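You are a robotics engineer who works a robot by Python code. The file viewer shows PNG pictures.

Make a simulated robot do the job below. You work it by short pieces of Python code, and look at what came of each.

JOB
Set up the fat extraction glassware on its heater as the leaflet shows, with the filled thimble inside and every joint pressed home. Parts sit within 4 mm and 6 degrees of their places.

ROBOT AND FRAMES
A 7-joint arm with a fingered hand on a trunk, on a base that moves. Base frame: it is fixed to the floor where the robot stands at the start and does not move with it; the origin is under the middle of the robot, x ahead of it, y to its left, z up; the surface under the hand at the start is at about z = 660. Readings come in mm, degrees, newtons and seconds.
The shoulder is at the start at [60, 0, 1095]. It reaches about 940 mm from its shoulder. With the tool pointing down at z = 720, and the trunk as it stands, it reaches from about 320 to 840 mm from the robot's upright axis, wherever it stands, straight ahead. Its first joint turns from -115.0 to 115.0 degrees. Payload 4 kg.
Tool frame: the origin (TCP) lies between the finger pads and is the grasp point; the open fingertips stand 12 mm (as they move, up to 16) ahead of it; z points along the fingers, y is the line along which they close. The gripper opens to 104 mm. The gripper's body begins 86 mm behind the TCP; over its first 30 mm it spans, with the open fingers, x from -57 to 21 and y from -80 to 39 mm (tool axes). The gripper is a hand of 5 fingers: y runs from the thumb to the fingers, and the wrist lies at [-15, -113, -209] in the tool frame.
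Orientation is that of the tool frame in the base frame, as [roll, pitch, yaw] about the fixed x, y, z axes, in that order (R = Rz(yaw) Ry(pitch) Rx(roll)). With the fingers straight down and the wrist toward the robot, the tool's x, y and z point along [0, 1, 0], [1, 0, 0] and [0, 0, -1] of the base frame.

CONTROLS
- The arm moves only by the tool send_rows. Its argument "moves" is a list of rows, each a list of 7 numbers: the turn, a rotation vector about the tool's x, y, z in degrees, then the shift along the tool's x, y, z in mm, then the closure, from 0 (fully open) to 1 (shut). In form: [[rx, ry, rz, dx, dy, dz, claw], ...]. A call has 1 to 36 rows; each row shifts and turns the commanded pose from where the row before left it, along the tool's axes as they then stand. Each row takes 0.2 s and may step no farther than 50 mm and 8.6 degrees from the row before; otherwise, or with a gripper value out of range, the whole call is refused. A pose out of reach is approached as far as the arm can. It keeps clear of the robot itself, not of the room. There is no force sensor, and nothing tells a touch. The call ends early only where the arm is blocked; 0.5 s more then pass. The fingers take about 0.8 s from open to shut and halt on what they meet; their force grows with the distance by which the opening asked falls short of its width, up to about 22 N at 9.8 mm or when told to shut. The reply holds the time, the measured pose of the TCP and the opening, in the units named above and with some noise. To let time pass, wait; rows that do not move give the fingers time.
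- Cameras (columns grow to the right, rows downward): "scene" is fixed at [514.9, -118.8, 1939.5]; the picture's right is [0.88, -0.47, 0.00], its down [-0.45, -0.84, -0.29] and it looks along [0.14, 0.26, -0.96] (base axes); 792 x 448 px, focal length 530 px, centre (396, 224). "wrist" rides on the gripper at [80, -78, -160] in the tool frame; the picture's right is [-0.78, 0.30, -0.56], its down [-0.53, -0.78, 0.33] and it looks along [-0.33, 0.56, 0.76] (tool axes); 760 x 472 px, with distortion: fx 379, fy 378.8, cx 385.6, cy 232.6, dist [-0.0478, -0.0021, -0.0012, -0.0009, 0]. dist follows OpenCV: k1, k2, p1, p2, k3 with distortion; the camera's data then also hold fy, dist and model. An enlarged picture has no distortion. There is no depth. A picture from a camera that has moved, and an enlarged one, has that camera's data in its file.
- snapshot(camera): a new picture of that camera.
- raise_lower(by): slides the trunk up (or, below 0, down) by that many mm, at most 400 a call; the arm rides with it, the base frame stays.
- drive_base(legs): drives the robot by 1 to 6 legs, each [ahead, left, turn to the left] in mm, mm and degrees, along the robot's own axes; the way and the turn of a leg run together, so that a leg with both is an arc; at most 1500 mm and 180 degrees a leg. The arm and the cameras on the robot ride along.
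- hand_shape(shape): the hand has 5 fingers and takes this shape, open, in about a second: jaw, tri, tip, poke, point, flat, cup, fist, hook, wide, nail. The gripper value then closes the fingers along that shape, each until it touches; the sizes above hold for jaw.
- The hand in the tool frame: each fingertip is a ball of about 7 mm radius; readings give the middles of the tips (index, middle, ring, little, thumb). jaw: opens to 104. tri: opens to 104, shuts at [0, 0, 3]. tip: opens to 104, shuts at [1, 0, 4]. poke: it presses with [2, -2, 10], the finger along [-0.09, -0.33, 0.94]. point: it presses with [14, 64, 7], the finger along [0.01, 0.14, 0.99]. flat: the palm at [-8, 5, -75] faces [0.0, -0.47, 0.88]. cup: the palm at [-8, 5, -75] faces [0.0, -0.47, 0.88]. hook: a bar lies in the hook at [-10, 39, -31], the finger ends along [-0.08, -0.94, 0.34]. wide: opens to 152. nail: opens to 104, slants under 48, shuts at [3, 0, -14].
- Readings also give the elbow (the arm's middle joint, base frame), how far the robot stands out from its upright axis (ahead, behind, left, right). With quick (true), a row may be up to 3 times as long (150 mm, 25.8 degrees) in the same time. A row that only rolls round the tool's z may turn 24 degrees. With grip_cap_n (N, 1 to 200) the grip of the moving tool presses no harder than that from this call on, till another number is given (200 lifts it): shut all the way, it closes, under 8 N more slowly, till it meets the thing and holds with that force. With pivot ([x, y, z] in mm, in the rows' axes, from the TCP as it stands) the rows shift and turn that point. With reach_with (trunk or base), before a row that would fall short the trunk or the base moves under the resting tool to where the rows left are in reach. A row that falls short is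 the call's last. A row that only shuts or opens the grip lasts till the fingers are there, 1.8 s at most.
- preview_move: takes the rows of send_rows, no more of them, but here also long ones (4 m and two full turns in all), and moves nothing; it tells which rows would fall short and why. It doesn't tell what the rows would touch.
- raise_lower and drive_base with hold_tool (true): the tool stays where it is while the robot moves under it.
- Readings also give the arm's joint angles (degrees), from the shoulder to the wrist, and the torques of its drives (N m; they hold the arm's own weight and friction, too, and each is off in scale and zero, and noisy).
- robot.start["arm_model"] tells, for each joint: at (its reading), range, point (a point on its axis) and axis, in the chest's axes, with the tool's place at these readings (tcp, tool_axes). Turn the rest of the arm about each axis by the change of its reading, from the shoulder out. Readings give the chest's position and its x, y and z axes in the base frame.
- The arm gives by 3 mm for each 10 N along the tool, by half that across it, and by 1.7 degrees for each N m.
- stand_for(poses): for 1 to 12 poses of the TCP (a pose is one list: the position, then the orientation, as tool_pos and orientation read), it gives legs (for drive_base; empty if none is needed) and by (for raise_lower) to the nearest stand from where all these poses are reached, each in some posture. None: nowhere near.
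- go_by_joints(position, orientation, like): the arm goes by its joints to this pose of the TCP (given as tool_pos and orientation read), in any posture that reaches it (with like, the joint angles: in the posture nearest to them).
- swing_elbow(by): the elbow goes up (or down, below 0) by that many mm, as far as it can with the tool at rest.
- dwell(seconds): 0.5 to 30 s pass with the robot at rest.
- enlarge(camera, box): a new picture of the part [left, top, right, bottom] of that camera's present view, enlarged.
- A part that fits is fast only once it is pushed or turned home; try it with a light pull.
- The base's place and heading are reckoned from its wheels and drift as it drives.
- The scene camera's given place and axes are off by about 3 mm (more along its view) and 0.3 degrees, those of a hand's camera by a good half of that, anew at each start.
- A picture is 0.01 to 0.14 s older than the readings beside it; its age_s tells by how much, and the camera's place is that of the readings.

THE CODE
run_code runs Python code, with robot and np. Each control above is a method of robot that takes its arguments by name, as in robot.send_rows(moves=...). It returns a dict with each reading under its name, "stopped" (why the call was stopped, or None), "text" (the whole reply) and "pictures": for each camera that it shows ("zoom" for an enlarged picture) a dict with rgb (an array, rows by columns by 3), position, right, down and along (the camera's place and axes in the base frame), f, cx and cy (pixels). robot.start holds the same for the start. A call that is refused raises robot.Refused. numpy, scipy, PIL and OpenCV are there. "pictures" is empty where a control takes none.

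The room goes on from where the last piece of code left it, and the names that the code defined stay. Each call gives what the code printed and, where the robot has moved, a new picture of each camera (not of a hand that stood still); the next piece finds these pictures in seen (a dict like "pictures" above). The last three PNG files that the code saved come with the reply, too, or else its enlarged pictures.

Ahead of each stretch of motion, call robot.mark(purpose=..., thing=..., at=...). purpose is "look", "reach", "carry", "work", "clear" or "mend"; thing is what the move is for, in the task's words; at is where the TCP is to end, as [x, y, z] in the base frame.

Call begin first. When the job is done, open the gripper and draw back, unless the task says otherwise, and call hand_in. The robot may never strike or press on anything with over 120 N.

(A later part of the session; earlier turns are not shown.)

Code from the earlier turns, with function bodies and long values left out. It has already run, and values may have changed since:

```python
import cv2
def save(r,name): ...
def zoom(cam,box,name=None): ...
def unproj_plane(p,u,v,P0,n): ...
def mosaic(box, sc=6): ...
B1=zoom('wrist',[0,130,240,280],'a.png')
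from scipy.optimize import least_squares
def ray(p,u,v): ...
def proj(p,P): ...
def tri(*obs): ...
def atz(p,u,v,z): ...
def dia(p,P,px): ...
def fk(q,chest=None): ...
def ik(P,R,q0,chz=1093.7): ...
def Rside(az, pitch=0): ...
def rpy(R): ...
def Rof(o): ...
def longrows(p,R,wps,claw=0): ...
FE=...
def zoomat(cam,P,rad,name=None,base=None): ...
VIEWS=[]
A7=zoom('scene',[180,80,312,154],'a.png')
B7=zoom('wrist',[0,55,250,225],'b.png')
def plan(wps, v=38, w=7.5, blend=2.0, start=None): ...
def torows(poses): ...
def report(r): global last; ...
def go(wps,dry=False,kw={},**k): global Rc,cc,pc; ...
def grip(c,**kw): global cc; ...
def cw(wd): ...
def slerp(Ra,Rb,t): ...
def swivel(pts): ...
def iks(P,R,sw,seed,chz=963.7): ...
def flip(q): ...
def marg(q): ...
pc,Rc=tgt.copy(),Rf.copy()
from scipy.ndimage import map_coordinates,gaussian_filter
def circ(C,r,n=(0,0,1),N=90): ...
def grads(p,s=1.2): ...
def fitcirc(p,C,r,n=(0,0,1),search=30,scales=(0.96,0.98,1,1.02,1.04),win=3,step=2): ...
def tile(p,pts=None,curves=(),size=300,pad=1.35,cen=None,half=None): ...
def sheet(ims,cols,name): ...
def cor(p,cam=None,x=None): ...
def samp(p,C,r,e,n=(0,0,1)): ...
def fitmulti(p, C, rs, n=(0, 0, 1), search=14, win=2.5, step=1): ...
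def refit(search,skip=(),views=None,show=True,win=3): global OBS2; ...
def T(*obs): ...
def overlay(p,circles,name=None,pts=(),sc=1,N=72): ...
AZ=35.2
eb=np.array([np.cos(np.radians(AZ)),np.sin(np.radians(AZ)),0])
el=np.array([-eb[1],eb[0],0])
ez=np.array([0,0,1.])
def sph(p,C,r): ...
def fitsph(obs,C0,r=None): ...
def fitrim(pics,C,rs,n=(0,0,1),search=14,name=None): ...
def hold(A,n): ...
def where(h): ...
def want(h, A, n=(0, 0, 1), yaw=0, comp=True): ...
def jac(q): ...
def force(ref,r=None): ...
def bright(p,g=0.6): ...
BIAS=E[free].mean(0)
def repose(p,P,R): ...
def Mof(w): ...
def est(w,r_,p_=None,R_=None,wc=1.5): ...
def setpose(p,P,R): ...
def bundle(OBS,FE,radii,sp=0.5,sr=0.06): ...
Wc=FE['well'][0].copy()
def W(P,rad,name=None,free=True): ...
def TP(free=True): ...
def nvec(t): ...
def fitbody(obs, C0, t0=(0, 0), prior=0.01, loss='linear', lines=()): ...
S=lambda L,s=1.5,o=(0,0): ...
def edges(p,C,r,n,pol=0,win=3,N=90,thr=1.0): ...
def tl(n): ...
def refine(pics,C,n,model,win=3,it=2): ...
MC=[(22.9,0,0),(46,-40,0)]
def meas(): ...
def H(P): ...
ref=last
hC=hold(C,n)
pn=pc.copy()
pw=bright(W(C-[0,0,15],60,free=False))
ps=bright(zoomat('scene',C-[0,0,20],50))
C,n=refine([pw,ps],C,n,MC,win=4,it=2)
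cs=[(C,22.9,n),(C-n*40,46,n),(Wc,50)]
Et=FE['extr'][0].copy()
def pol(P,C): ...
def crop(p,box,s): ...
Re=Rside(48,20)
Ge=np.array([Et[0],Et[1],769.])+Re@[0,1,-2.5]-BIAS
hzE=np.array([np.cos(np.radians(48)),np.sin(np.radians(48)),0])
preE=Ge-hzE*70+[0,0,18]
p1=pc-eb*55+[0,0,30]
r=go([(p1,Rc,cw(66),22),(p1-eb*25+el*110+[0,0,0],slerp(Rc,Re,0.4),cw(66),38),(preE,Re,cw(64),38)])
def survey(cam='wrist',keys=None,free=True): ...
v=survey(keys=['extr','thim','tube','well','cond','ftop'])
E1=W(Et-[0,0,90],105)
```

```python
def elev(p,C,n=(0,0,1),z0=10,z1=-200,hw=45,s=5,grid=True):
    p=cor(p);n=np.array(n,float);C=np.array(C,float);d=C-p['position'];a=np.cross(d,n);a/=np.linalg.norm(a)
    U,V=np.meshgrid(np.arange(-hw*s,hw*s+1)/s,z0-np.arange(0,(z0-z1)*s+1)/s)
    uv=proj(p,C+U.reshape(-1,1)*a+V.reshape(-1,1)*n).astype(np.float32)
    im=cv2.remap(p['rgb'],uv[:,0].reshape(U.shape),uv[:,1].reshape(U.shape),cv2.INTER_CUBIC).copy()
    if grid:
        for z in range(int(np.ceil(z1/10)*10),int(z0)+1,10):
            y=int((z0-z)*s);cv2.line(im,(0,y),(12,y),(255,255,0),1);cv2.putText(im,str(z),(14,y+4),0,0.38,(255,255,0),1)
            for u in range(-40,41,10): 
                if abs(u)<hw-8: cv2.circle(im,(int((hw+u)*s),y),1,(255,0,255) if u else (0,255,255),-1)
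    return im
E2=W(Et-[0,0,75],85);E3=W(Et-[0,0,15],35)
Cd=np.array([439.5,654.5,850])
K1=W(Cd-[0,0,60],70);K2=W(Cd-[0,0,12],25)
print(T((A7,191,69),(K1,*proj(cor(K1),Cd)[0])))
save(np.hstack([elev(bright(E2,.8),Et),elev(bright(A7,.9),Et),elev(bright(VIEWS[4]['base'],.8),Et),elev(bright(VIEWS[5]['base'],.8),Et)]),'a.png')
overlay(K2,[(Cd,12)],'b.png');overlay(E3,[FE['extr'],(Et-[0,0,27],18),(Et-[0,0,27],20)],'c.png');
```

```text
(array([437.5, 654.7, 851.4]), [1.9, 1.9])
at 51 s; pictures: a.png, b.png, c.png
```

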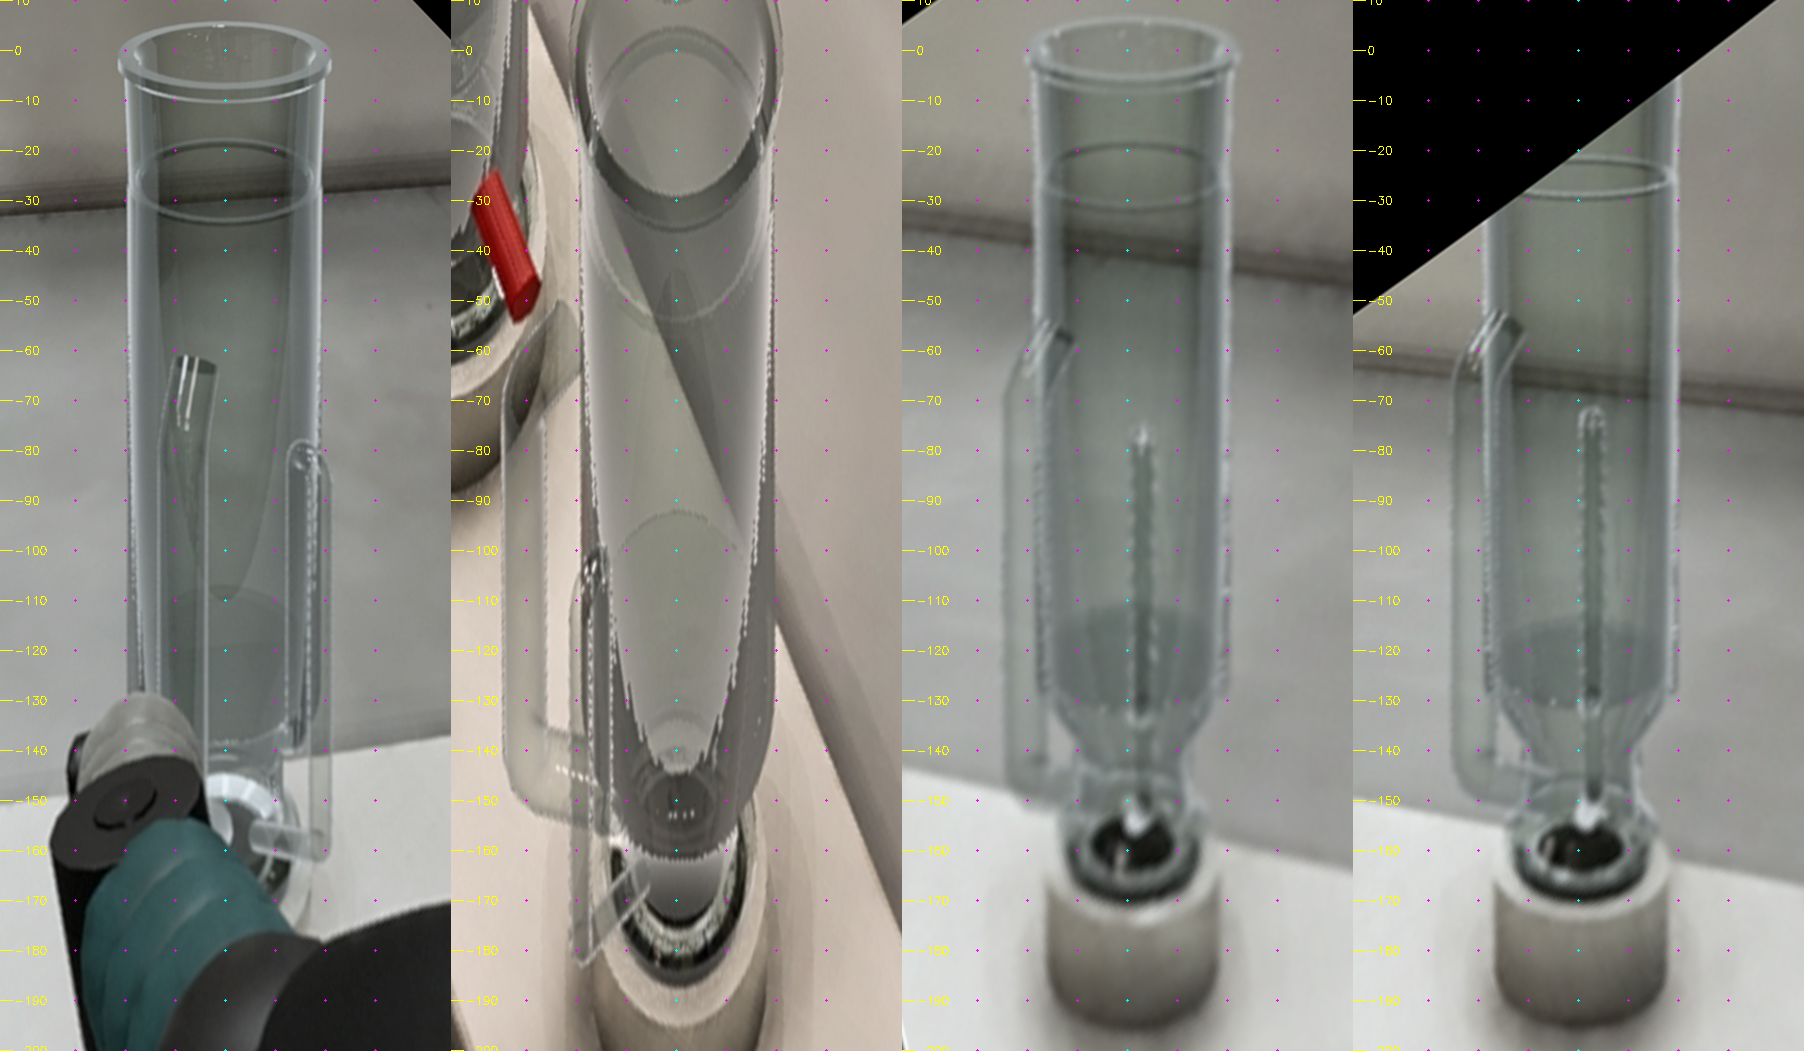

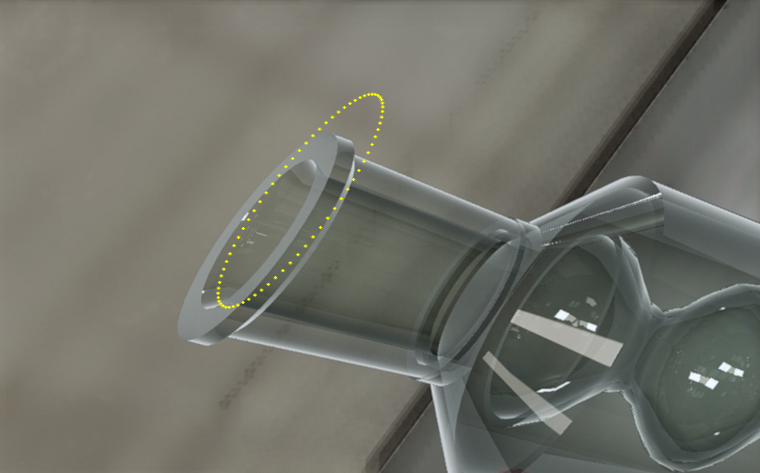

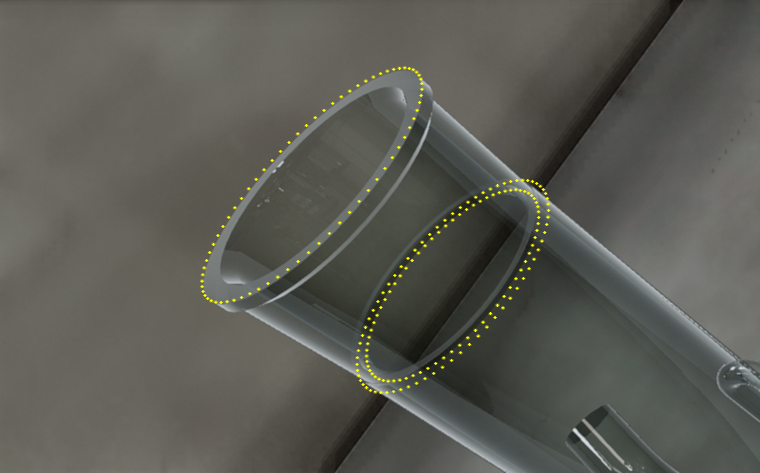

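```python
Cd,res=T((A7,191,69),(K2,257,238));print(Cd,res)
Cd,e=fitrim([K2,A7],Cd,[(12,0),(8.6,0)],name='a.png',search=6);print(Cd,e)
FE['cond']=(Cd,12)
r=go([(Ge-hzE*25+[0,0,3],Re,cw(62),22),(Ge,Re,cw(60),12)],blend=1.5)
E4=W(Et-[0,0,50],75)
overlay(E4,[FE['extr'],(Et-[0,0,82],19.3)],'b.png',sc=1.5);overlay(zoomat('scene',Ge,50),[FE['extr'],(Et-[0,0,82],19.3)],'c.png',sc=1.5);
```

```text
[436.  657.6 850.9] [0.6, 0.6]
[435.9 658.  851.4] 1.0504376372945574
t 52.5 stopped None pos [489.5 579.7 769. ] err [-0.   0.4 -0.7] rot err [-0.03, 0.26, -0.03] w 60.5 q [-46.7, 73.6, 35.1, 73.3, 51.0, -75.9, 28.1] tau [0.24, -19.5, 2.81, -4.88, -0.92, -0.86, -0.12]
at 52 s; pictures: scene, wrist, a.png, b.png, c.png
```

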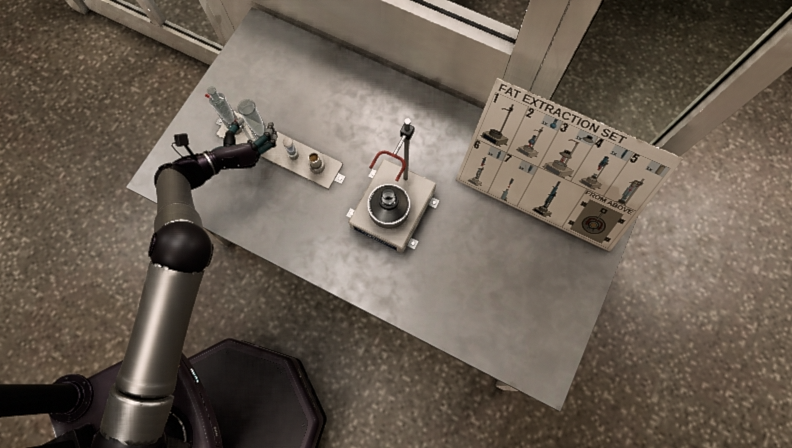

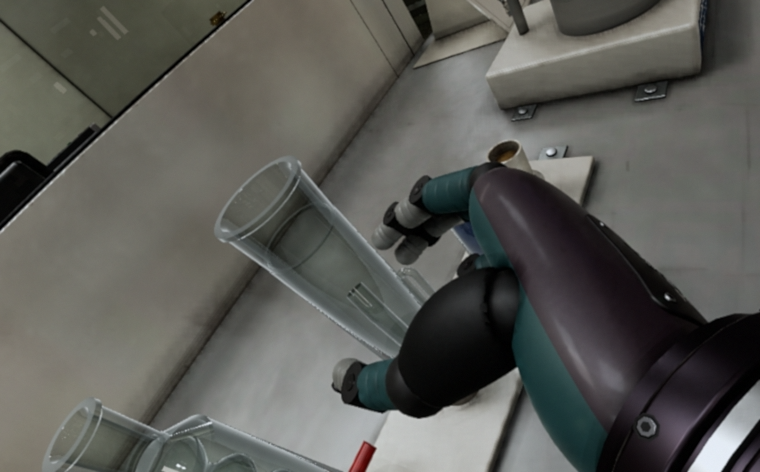

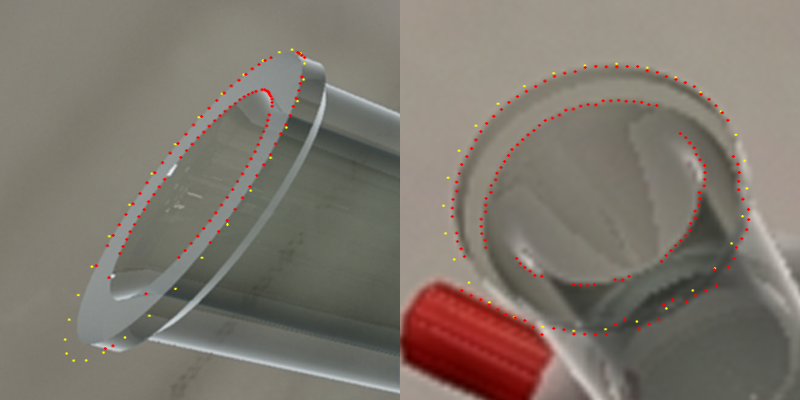

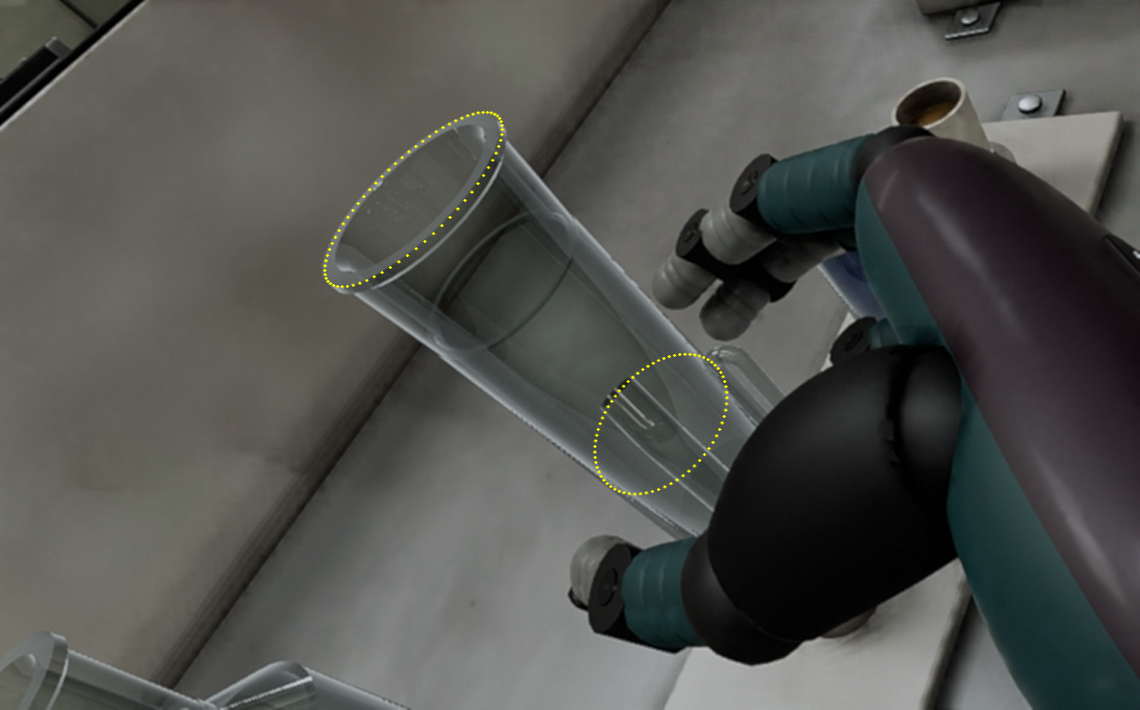

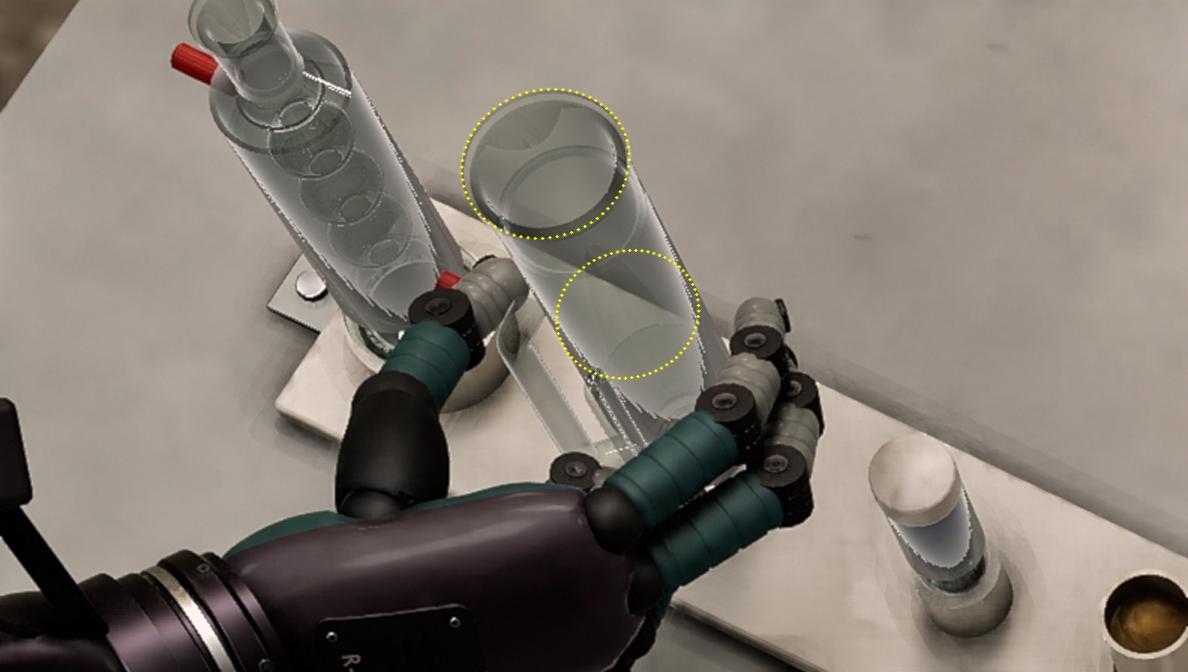

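```python
r=grip(1.0)
E5=W(Et-[0,0,50],75);overlay(E5,[FE['extr'],(Et-[0,0,82],19.3)],'c.png')
offE=Ge-Et
hovE=np.array([Wc[0],Wc[1],1012.5])+offE
robot.mark(purpose='carry',thing='extractor',at=list(map(float,np.array([Wc[0],Wc[1],980])+offE)))
r=go([(Ge+[0,0,30],Re,1,12),(Ge+[0,0,60],Re,1,22),(Ge+[0,0,140]-eb*55-el*70,Re,1,32),(hovE-eb*78+el*60,Re,1,34),(hovE-eb*60,Re,1,24)])
print(r['fingertips'])
C=np.array([Wc[0],Wc[1],1012.5])-eb*60
pw=W(C-[0,0,50],75);ps=zoomat('scene',C-[0,0,80],50)
cs=[(C,21.3),(C-[0,0,82],19.3),(C-[0,0,186],11.5),(Wc+[0,0,70.7],16)]
overlay(pw,cs,'a.png',sc=1.5);overlay(ps,cs,'b.png',sc=1.5);
```

```text
t 54.3 stopped None pos [489.4 579.8 769.3] err [-0.1  0.5 -0.4] rot err [-0.03, 0.26, -0.03] w 32.3 q [-46.7, 73.5, 35.1, 73.3, 51.0, -75.9, 28.2] tau [0.44, -19.49, 3.09, -4.71, -0.86, -0.97, -0.06]
[[8.3, 23.2, 3.4], [-7.7, 22.8, 3.0], [-24.8, -7.9, -61.3], [-36.8, -7.7, -66.6], [0.2, -25.7, 2.7]]
t 58.8 stopped None pos [636.7 218.1 931.3] err [0.6 0.6 0.6] rot err [-0.03, 0.26, -0.03] w 32.0 q [6.5, 34.5, 34.5, 113.3, 25.7, -44.4, 43.8] tau [0.8, -13.77, 2.03, -6.36, -0.56, -1.42, -0.03]
[[8.3, 23.2, 3.4], [-7.7, 22.8, 3.0], [-24.7, -4.6, -66.1], [-37.2, -5.5, -69.6], [1.3, -25.1, 3.1]]
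at 59 s; pictures: scene, wrist, c.png, a.png, b.png
```

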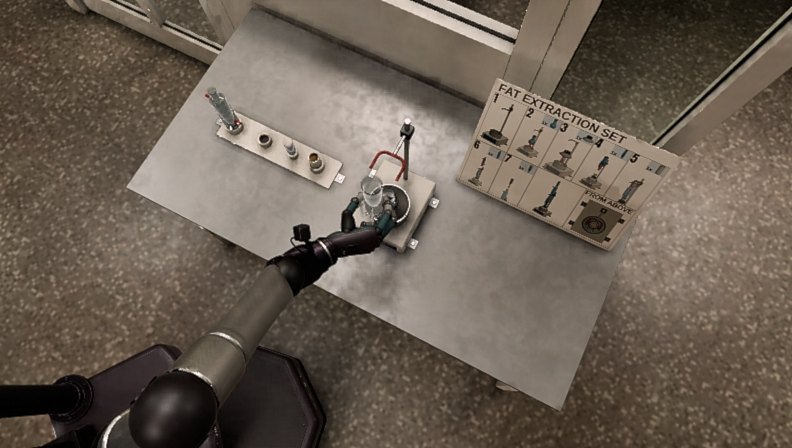

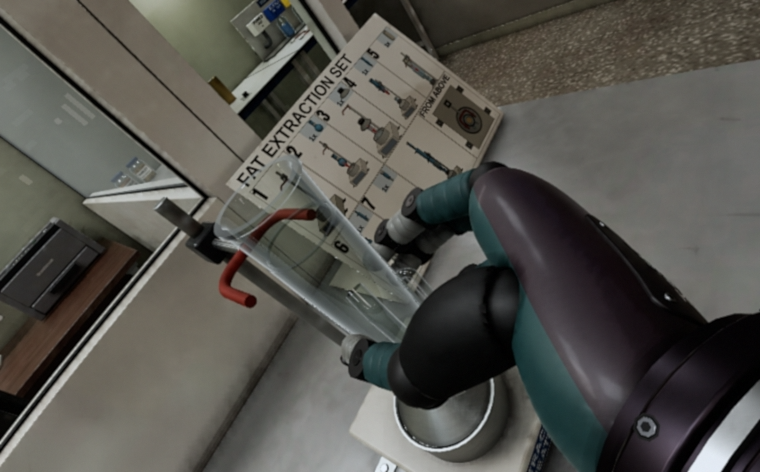

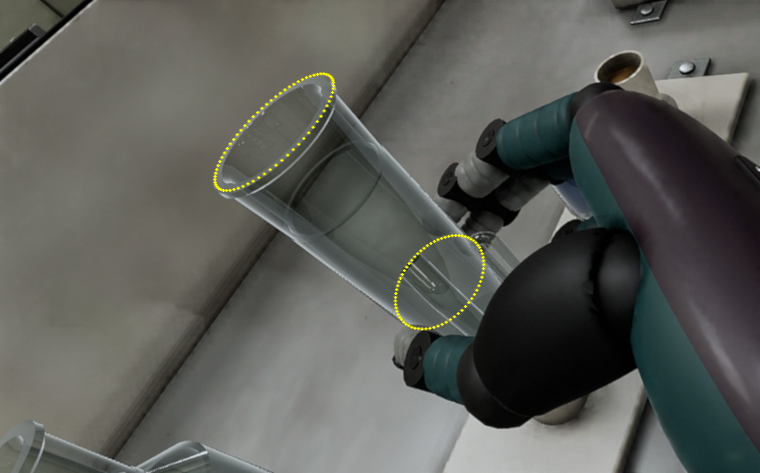

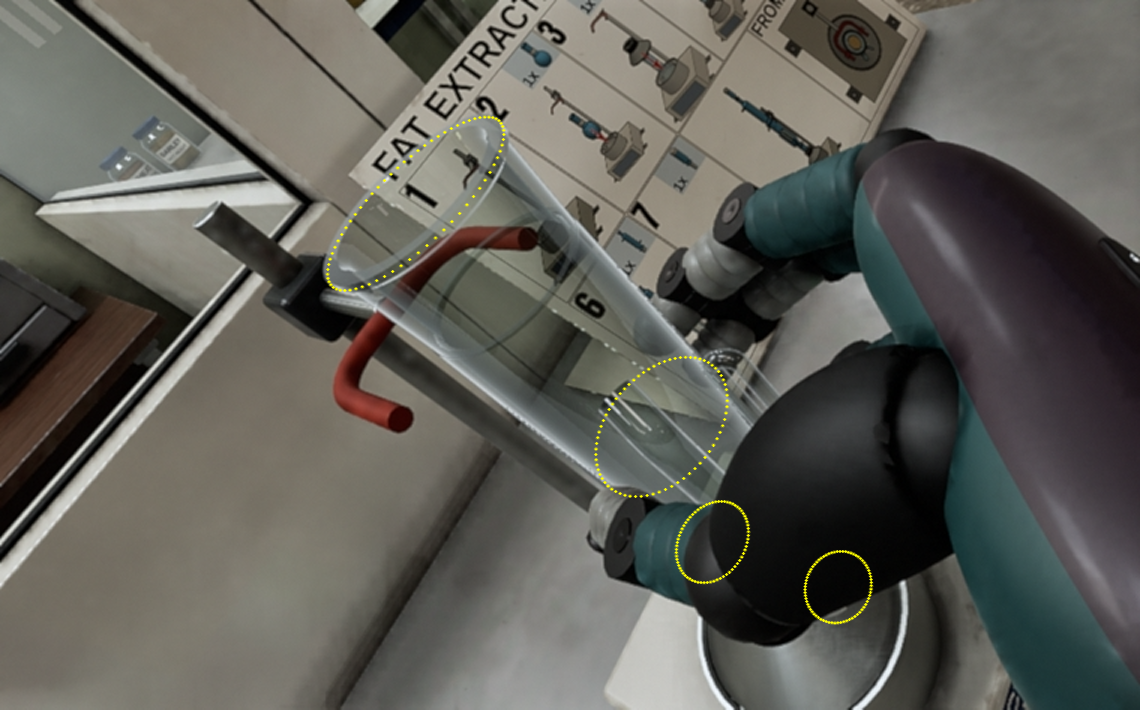

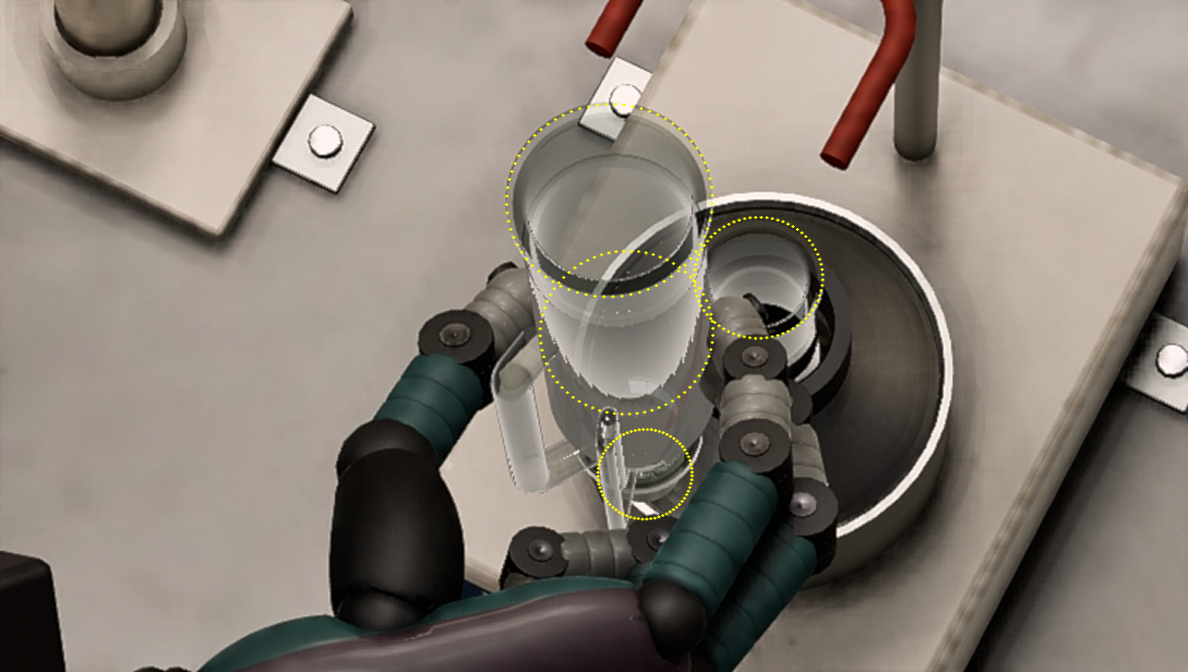

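```python
def siledges(p,C,n,r,z0,z1,win=4,N=25,sides=(-1,1),thr=1.2):
    p=cor(p);a=np.cross(np.array(C)-p['position'],n);a/=np.linalg.norm(a);b=np.cross(n,a);D=abs((p['position']-C)@b);sg=np.sign((p['position']-C)@b)
    gx,gy=grads(p,1.0);out=[]
    for s in sides:
        pts=np.array([C+n*z+s*a*r*np.sqrt(1-(r/D)**2)+sg*b*r*r/D for z in np.linspace(z0,z1,N)]);uv=proj(p,pts)
        t=uv[-1]-uv[0];nr=np.array([t[1],-t[0]])/np.linalg.norm(t);ts=np.linspace(-win,win,8*win+1)
        X=uv[:,0,None]+nr[0]*ts;Y=uv[:,1,None]+nr[1]*ts
        G=np.abs(map_coordinates(gx,[Y,X],order=1)*nr[0]+map_coordinates(gy,[Y,X],order=1)*nr[1]);j=G.argmax(1);ok=(j>0)&(j<len(ts)-1)&(G.max(1)>thr)
        out+=list(np.c_[X[np.arange(N),j],Y[np.arange(N),j]][ok])
    return out
ME=[(21.3,0,0),(18.1,0,0)]
pw=W(C-[0,0,40],55)
def fitE(pics,C,n,model,sil,win=3,it=3):
    for i in range(it):
        C,n=fitbody([(p,r,dz,edges(p,C+n*dz,r,n,pol,win)) for p in pics for r,dz,pol in model],C,tl(n),loss='cauchy',
            lines=[(p,r,siledges(p,C,n,r,z0,z1,win=int(win))) for p,r,z0,z1 in sil])
    return C,n
C1,n1=fitE([pw,ps],C,ez,ME,[(pw,19.3,-30,-75),(ps,19.3,-30,-120)])
print('tip',C1-n1*186,'rel',H(C1-n1*186))
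cs=[(C1,21.3,n1),(C1-n1*25,18,n1),(C1-n1*120,19.3,n1),(C1-n1*156,14.8,n1),(C1-n1*186,11.3,n1)]
overlay(pw,cs,'a.png',sc=1.5)
save(np.hstack([overlay(ps,cs,sc=4,N=36)[200:1500,1250:2050],crop(ps,[312,50,512,375],4)]),'b.png')
```

```text
C [ 638.1  219.4 1012.4] tilt [0.36, 0.05] sd [0.07, 0.06, 0.07, 0.07, 0.1] res 0.95 4.4
C [ 638.2  219.4 1012.8] tilt [0.4, -0.05] sd [0.07, 0.06, 0.09, 0.09, 0.1] res 0.86 4.7
C [ 638.   219.1 1013.2] tilt [0.18, -0.47] sd [0.06, 0.04, 0.04, 0.06, 0.06] res 0.52 5.6
tip [637.5 220.7 827.2] rel [-59.4   1.5 827.2]
at 59 s; pictures: a.png, b.png
```

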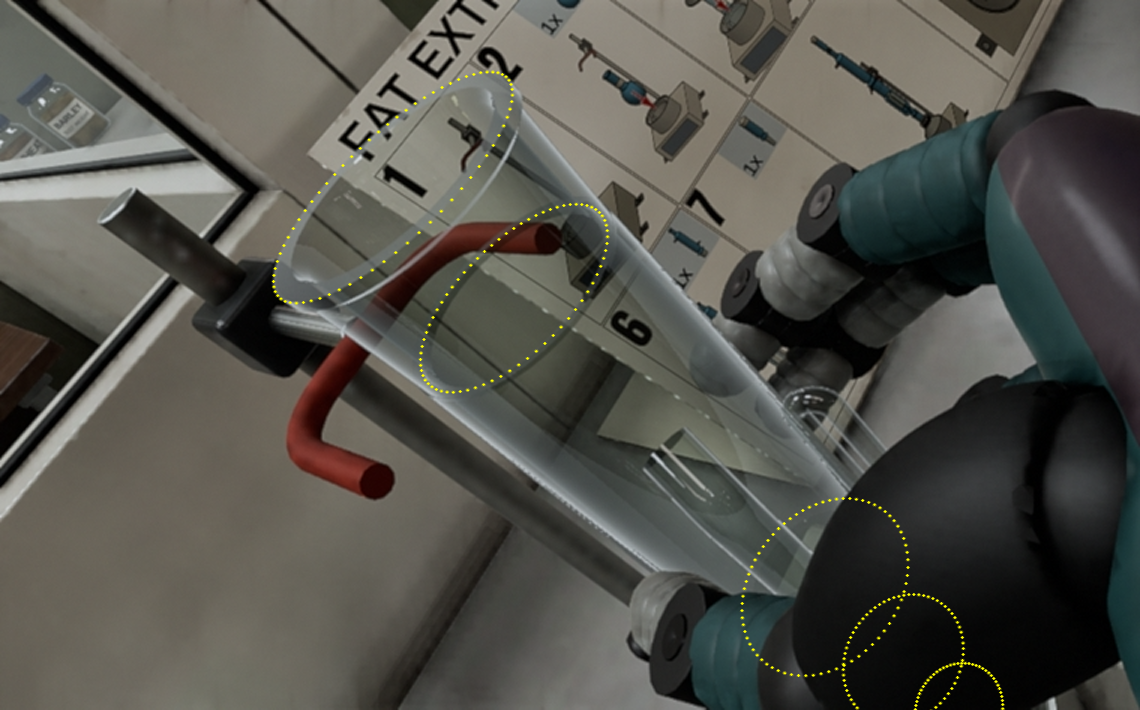

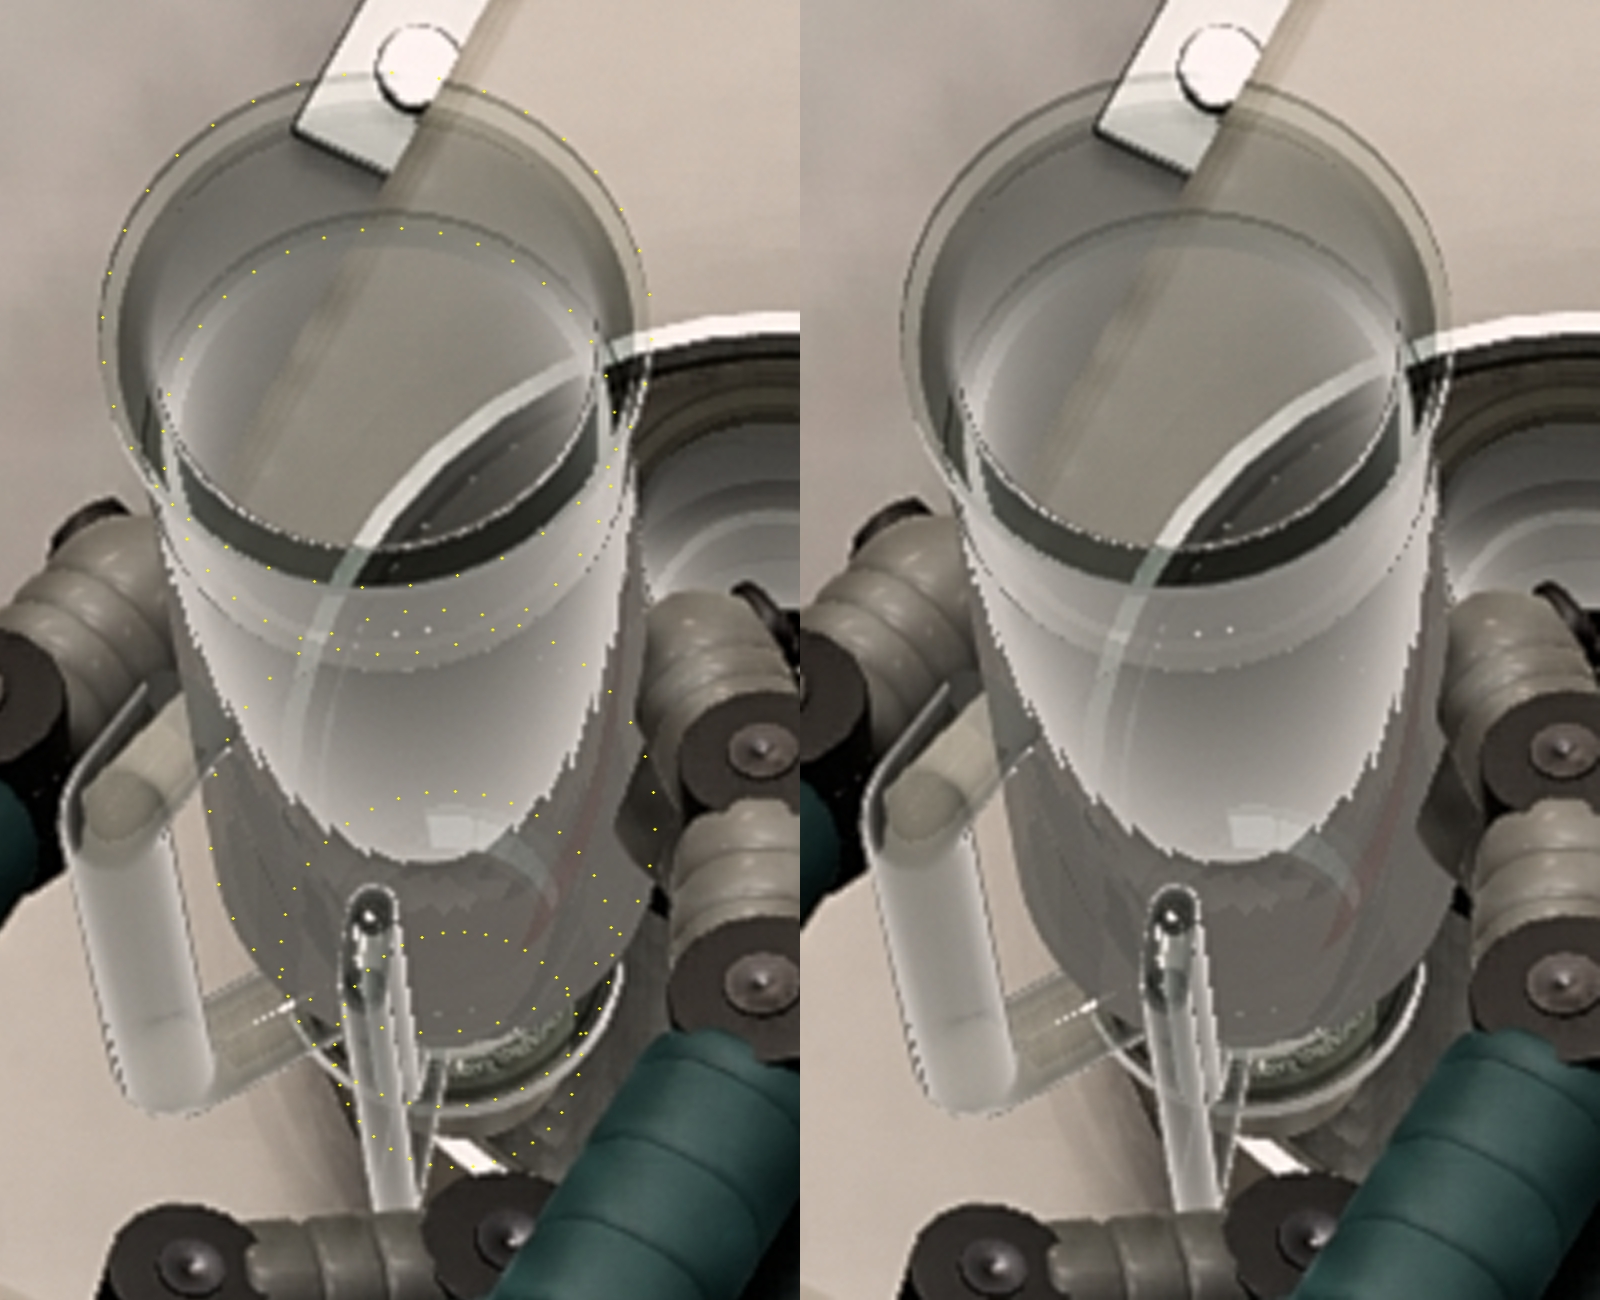

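```python
bead=edges(ps,C1-n1*157+ps['right']*0.7+ps['down']*0.5,14.8,n1,0,2.5);bead=bead[(bead[:,1]>300)]
tipE=C1-n1*186+ps['right']*0.6+np.array([-0.47,-0.88,0])*0.4
nE=(C1-tipE)/np.linalg.norm(C1-tipE);print(tipE,tl(nE))
hE=hold(tipE,nE)
P,R=want(hE,[Wc[0],Wc[1],825.5])
r=go([(P-eb*25+[0,0,1],R,1,16),(P,R,1,12)],blend=1.5)
ref=last
A,t=where(hE);n=nvec(t);C=A+n*186;print(A,t,H(A))
pw=W(C-[0,0,40],55);ps=zoomat('scene',C-[0,0,80],50)
C1,n1=fitE([pw,ps],C,n,ME,[(pw,19.3,-30,-75),(ps,19.3,-30,-120)]);print(H(C1-n1*186))
cs=[(C1,21.3,n1),(C1-n1*120,19.3,n1),(C1-n1*157,14.8,n1),(C1-n1*184,10.7,n1),(Wc+[0,0,70.7],16)]
overlay(pw,cs,'a.png',sc=1.5)
save(np.hstack([overlay(ps,cs,sc=4,N=36)[200:1500,1250:2050],crop(ps,[312,50,512,375],4)]),'b.png')
```

```text
[637.8 220.  827.2] [ 0.1 -0.3]
t 60.4 stopped None pos [685.3 251.9 931.3] err [0.3 0.2 2.4] rot err [0.02, -0.06, 0.05] w 31.4 q [0.9, 40.7, 32.3, 101.7, 30.1, -41.8, 37.4] tau [0.03, -15.4, 2.5, -6.61, -0.59, -1.37, -0.09]
[687.  253.5 826.5] [-0.2 -0. ] [ -0.   -0.2 826.5]
C [ 686.2  253.9 1012.3] tilt [0.19, 0.23] sd [0.09, 0.08, 0.05, 0.1, 0.11] res 1.03 4.7
C [ 686.1  254.2 1012.1] tilt [0.25, 0.4] sd [0.08, 0.06, 0.05, 0.11, 0.09] res 0.83 3.9
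C [ 685.7  254.3 1012. ] tilt [-0.32, 0.4] sd [0.09, 0.05, 0.05, 0.11, 0.09] res 0.77 5.8
[ -0.5  -0.5 826. ]
at 60 s; pictures: scene, wrist, a.png, b.png
```

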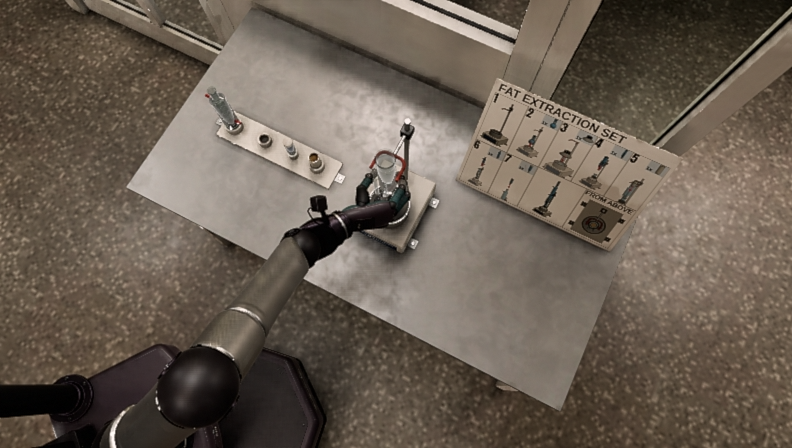

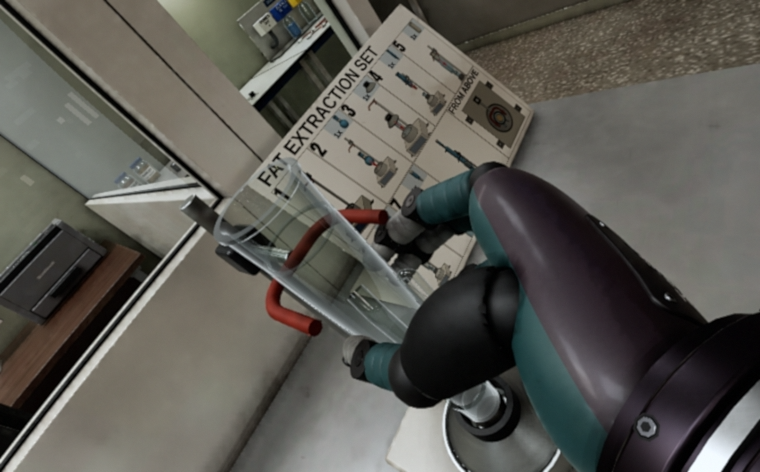

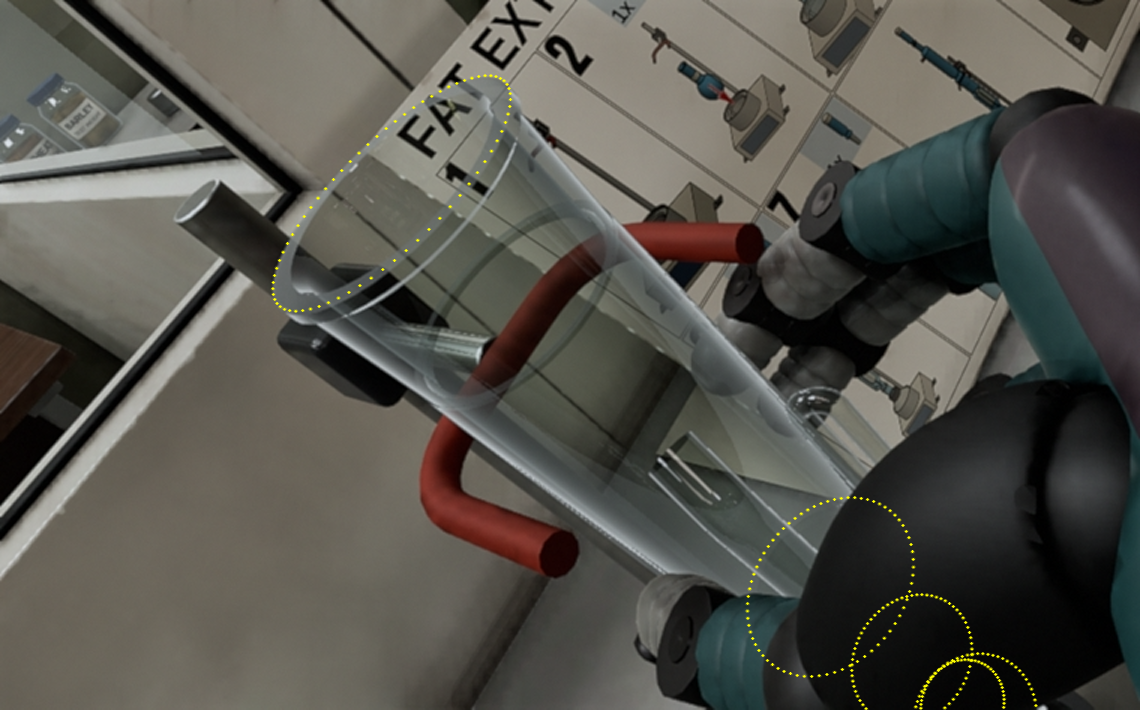

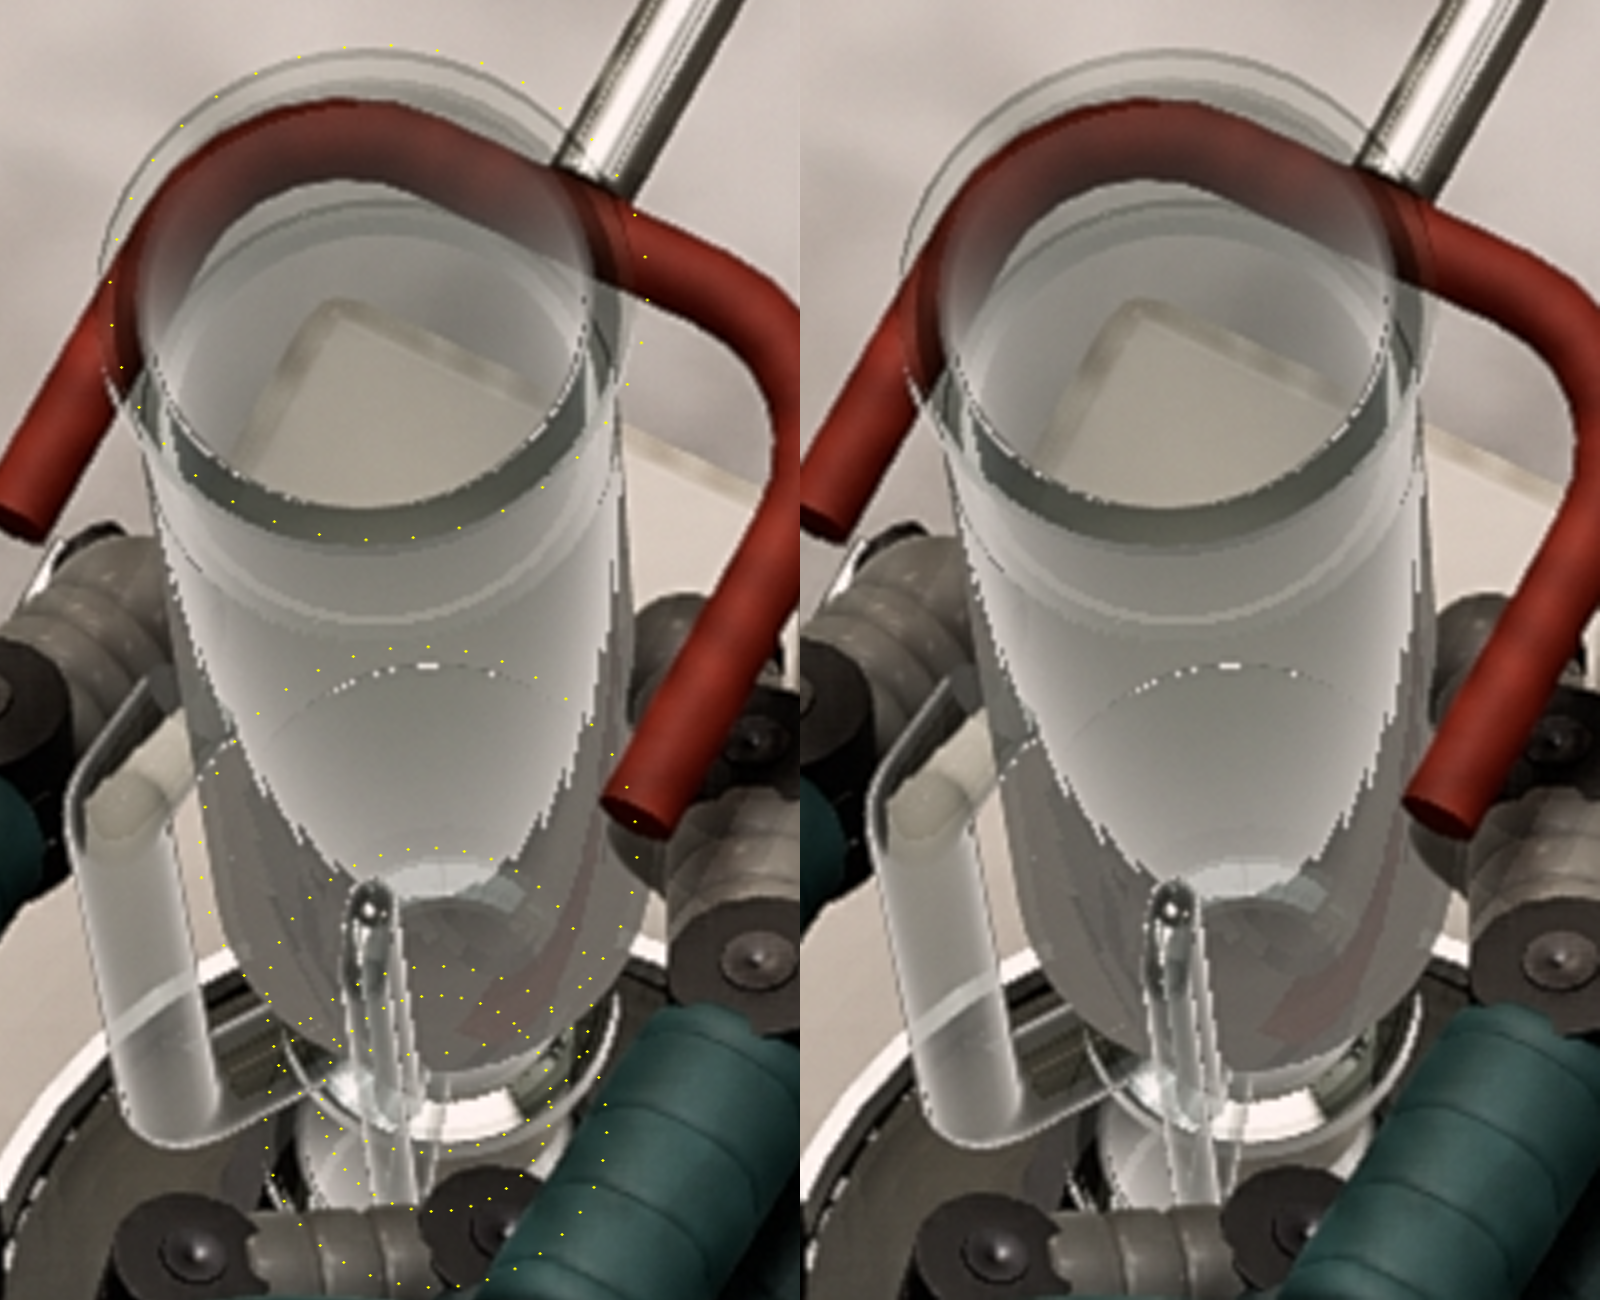

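```python
Ft=Wc+[0,0,70.7]
pj=W(Ft,30)
overlay(bright(pj,.8),[(Ft,16),(Ft-[0,0,25],13),(Wc+[0,0,37.5],22.9),(C1-n1*184,10.7,n1)],'a.png',sc=1.5,N=48)
O=(1250,200)
rim=S([(102,255),(135,160),(230,78),(365,50),(480,72),(560,135),(630,280),(370,552),(105,375)],4,O)
bd=S([(287,1035),(320,1100),(380,1135),(440,1146),(510,1135),(575,1095),(612,1030),(617,995)],4,O)
sl=S([(150,455),(172,610),(215,900)],4,O);sr=S([(622,470),(633,650),(645,880)],4,O)
def cen(p,pts,C0,r):
    f=lambda x:samp(cor(p),[x[0],x[1],C0[2]],r,pts);s=least_squares(f,C0[:2]);d=s.x-Wc[:2];return np.round([d@p['right'][:2],d@[-0.47,-0.88]],2).tolist(),np.round(s.fun,1)
print('rim right/down',cen(ps,rim,C1,21.3));print('bead',cen(ps,bd,C1-n1*157,14.8))
```

```text
rim right/down ([-2.68, 0.57], array([-1.3,  0.8,  1.1,  0.1,  0.7, -0.9,  0.1,  1.4, -0.1]))
bead ([1.83, 0.31], array([ 1.1,  1.6, -0.1, -0.9, -0.8,  0.3,  1. ,  1.3]))
at 60 s; pictures: a.png
```

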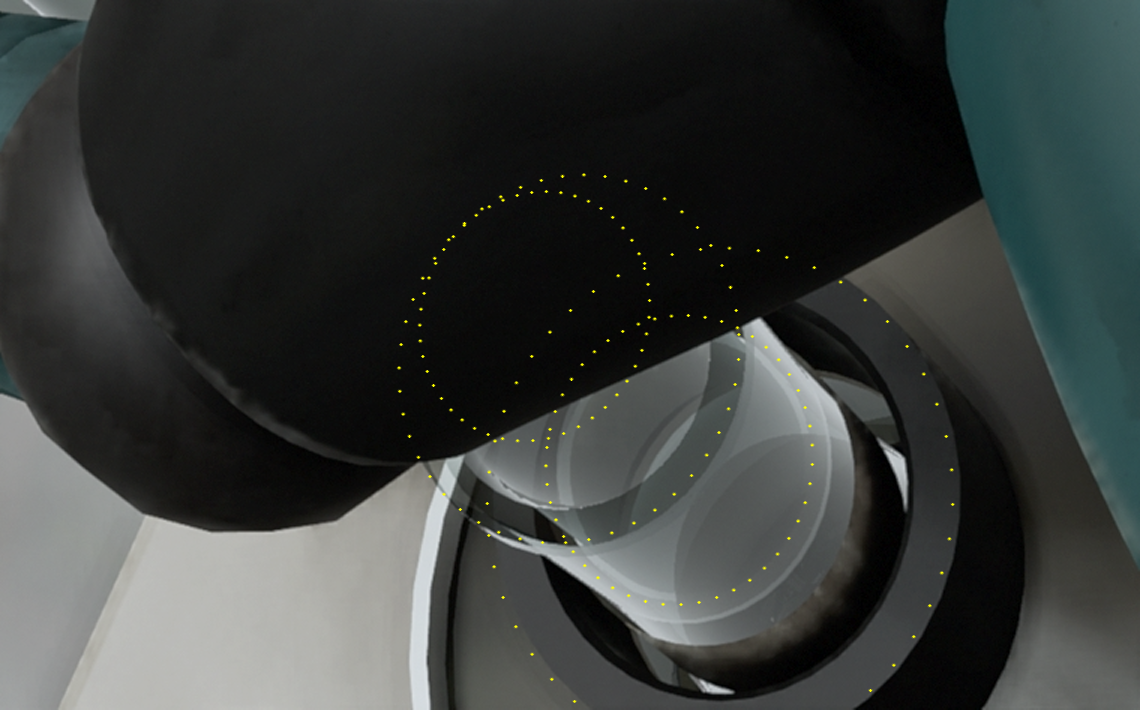

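```python
sr_=np.array([0.882,-0.471,0]);sd_=np.array([-0.471,-0.882,0])
Ctop=Wc*[1,1,0]+sr_*-2.68+sd_*0.5+[0,0,1012];Cbd=Wc*[1,1,0]+sr_*1.83+sd_*0.3+[0,0,855]
n2=(Ctop-Cbd)/np.linalg.norm(Ctop-Cbd)
C2,n2=fitbody([(ps,21.3,0,rim),(ps,14.8,-157,bd),(pw,21.3,0,edges(pw,Ctop,21.3,n2,0,4)[::4])],Ctop,tl(n2),loss='cauchy',lines=[(pw,19.3,siledges(pw,Ctop,n2,19.3,-30,-75,win=5,N=6))])
print(H(C2-n2*184),H(Ctop-(Ctop-Cbd)/157*184))
n2=(Ctop-Cbd)/np.linalg.norm(Ctop-Cbd)
hE=hold(Ctop-n2*184,n2)
P,R=want(hE,[Wc[0],Wc[1],823.5])
r=go([(P,R,1,4)],w=1.5,blend=1)
A,t=where(hE);n=nvec(t);C=A+n*184;print(H(A),t,force(ref))
ps=zoomat('scene',C-[0,0,80],50);pw=W(C-[0,0,40],55)
cs=[(Wc*[1,1,0]+[0,0,C[2]],21.3),(Wc*[1,1,0]+[0,0,C[2]-157],14.8),(Ft,16)]
save(np.hstack([overlay(ps,cs,sc=4,N=36)[200:1500,1250:2050],crop(ps,[312,50,512,375],4)]),'b.png')
overlay(pw,cs+[(Wc*[1,1,0]+[0,0,C[2]-80],19.3)],'a.png',sc=1.5);
```

```text
C [ 684.3  254.2 1012.2] tilt [-1.4, 0.55] sd [0.2, 0.12, 0.11, 0.13, 0.11] res 0.49 2.7
[  0.9  -2.1 828.3] [  0.9  -2.4 828. ]
t 61.3 stopped None pos [686.8 250.9 924.7] err [ 1.3 -1.   0.3] rot err [-0.02, 0.03, 0.06] w 31.4 q [1.1, 41.0, 32.4, 101.3, 31.0, -40.4, 37.4] tau [0.55, -15.53, 2.64, -6.73, -0.51, -1.26, -0.12]
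[  0.2  -0.6 822.7] [-0.  0.] [-0.4 -0.1  0.4]
at 61 s; pictures: scene, wrist, b.png, a.png
```

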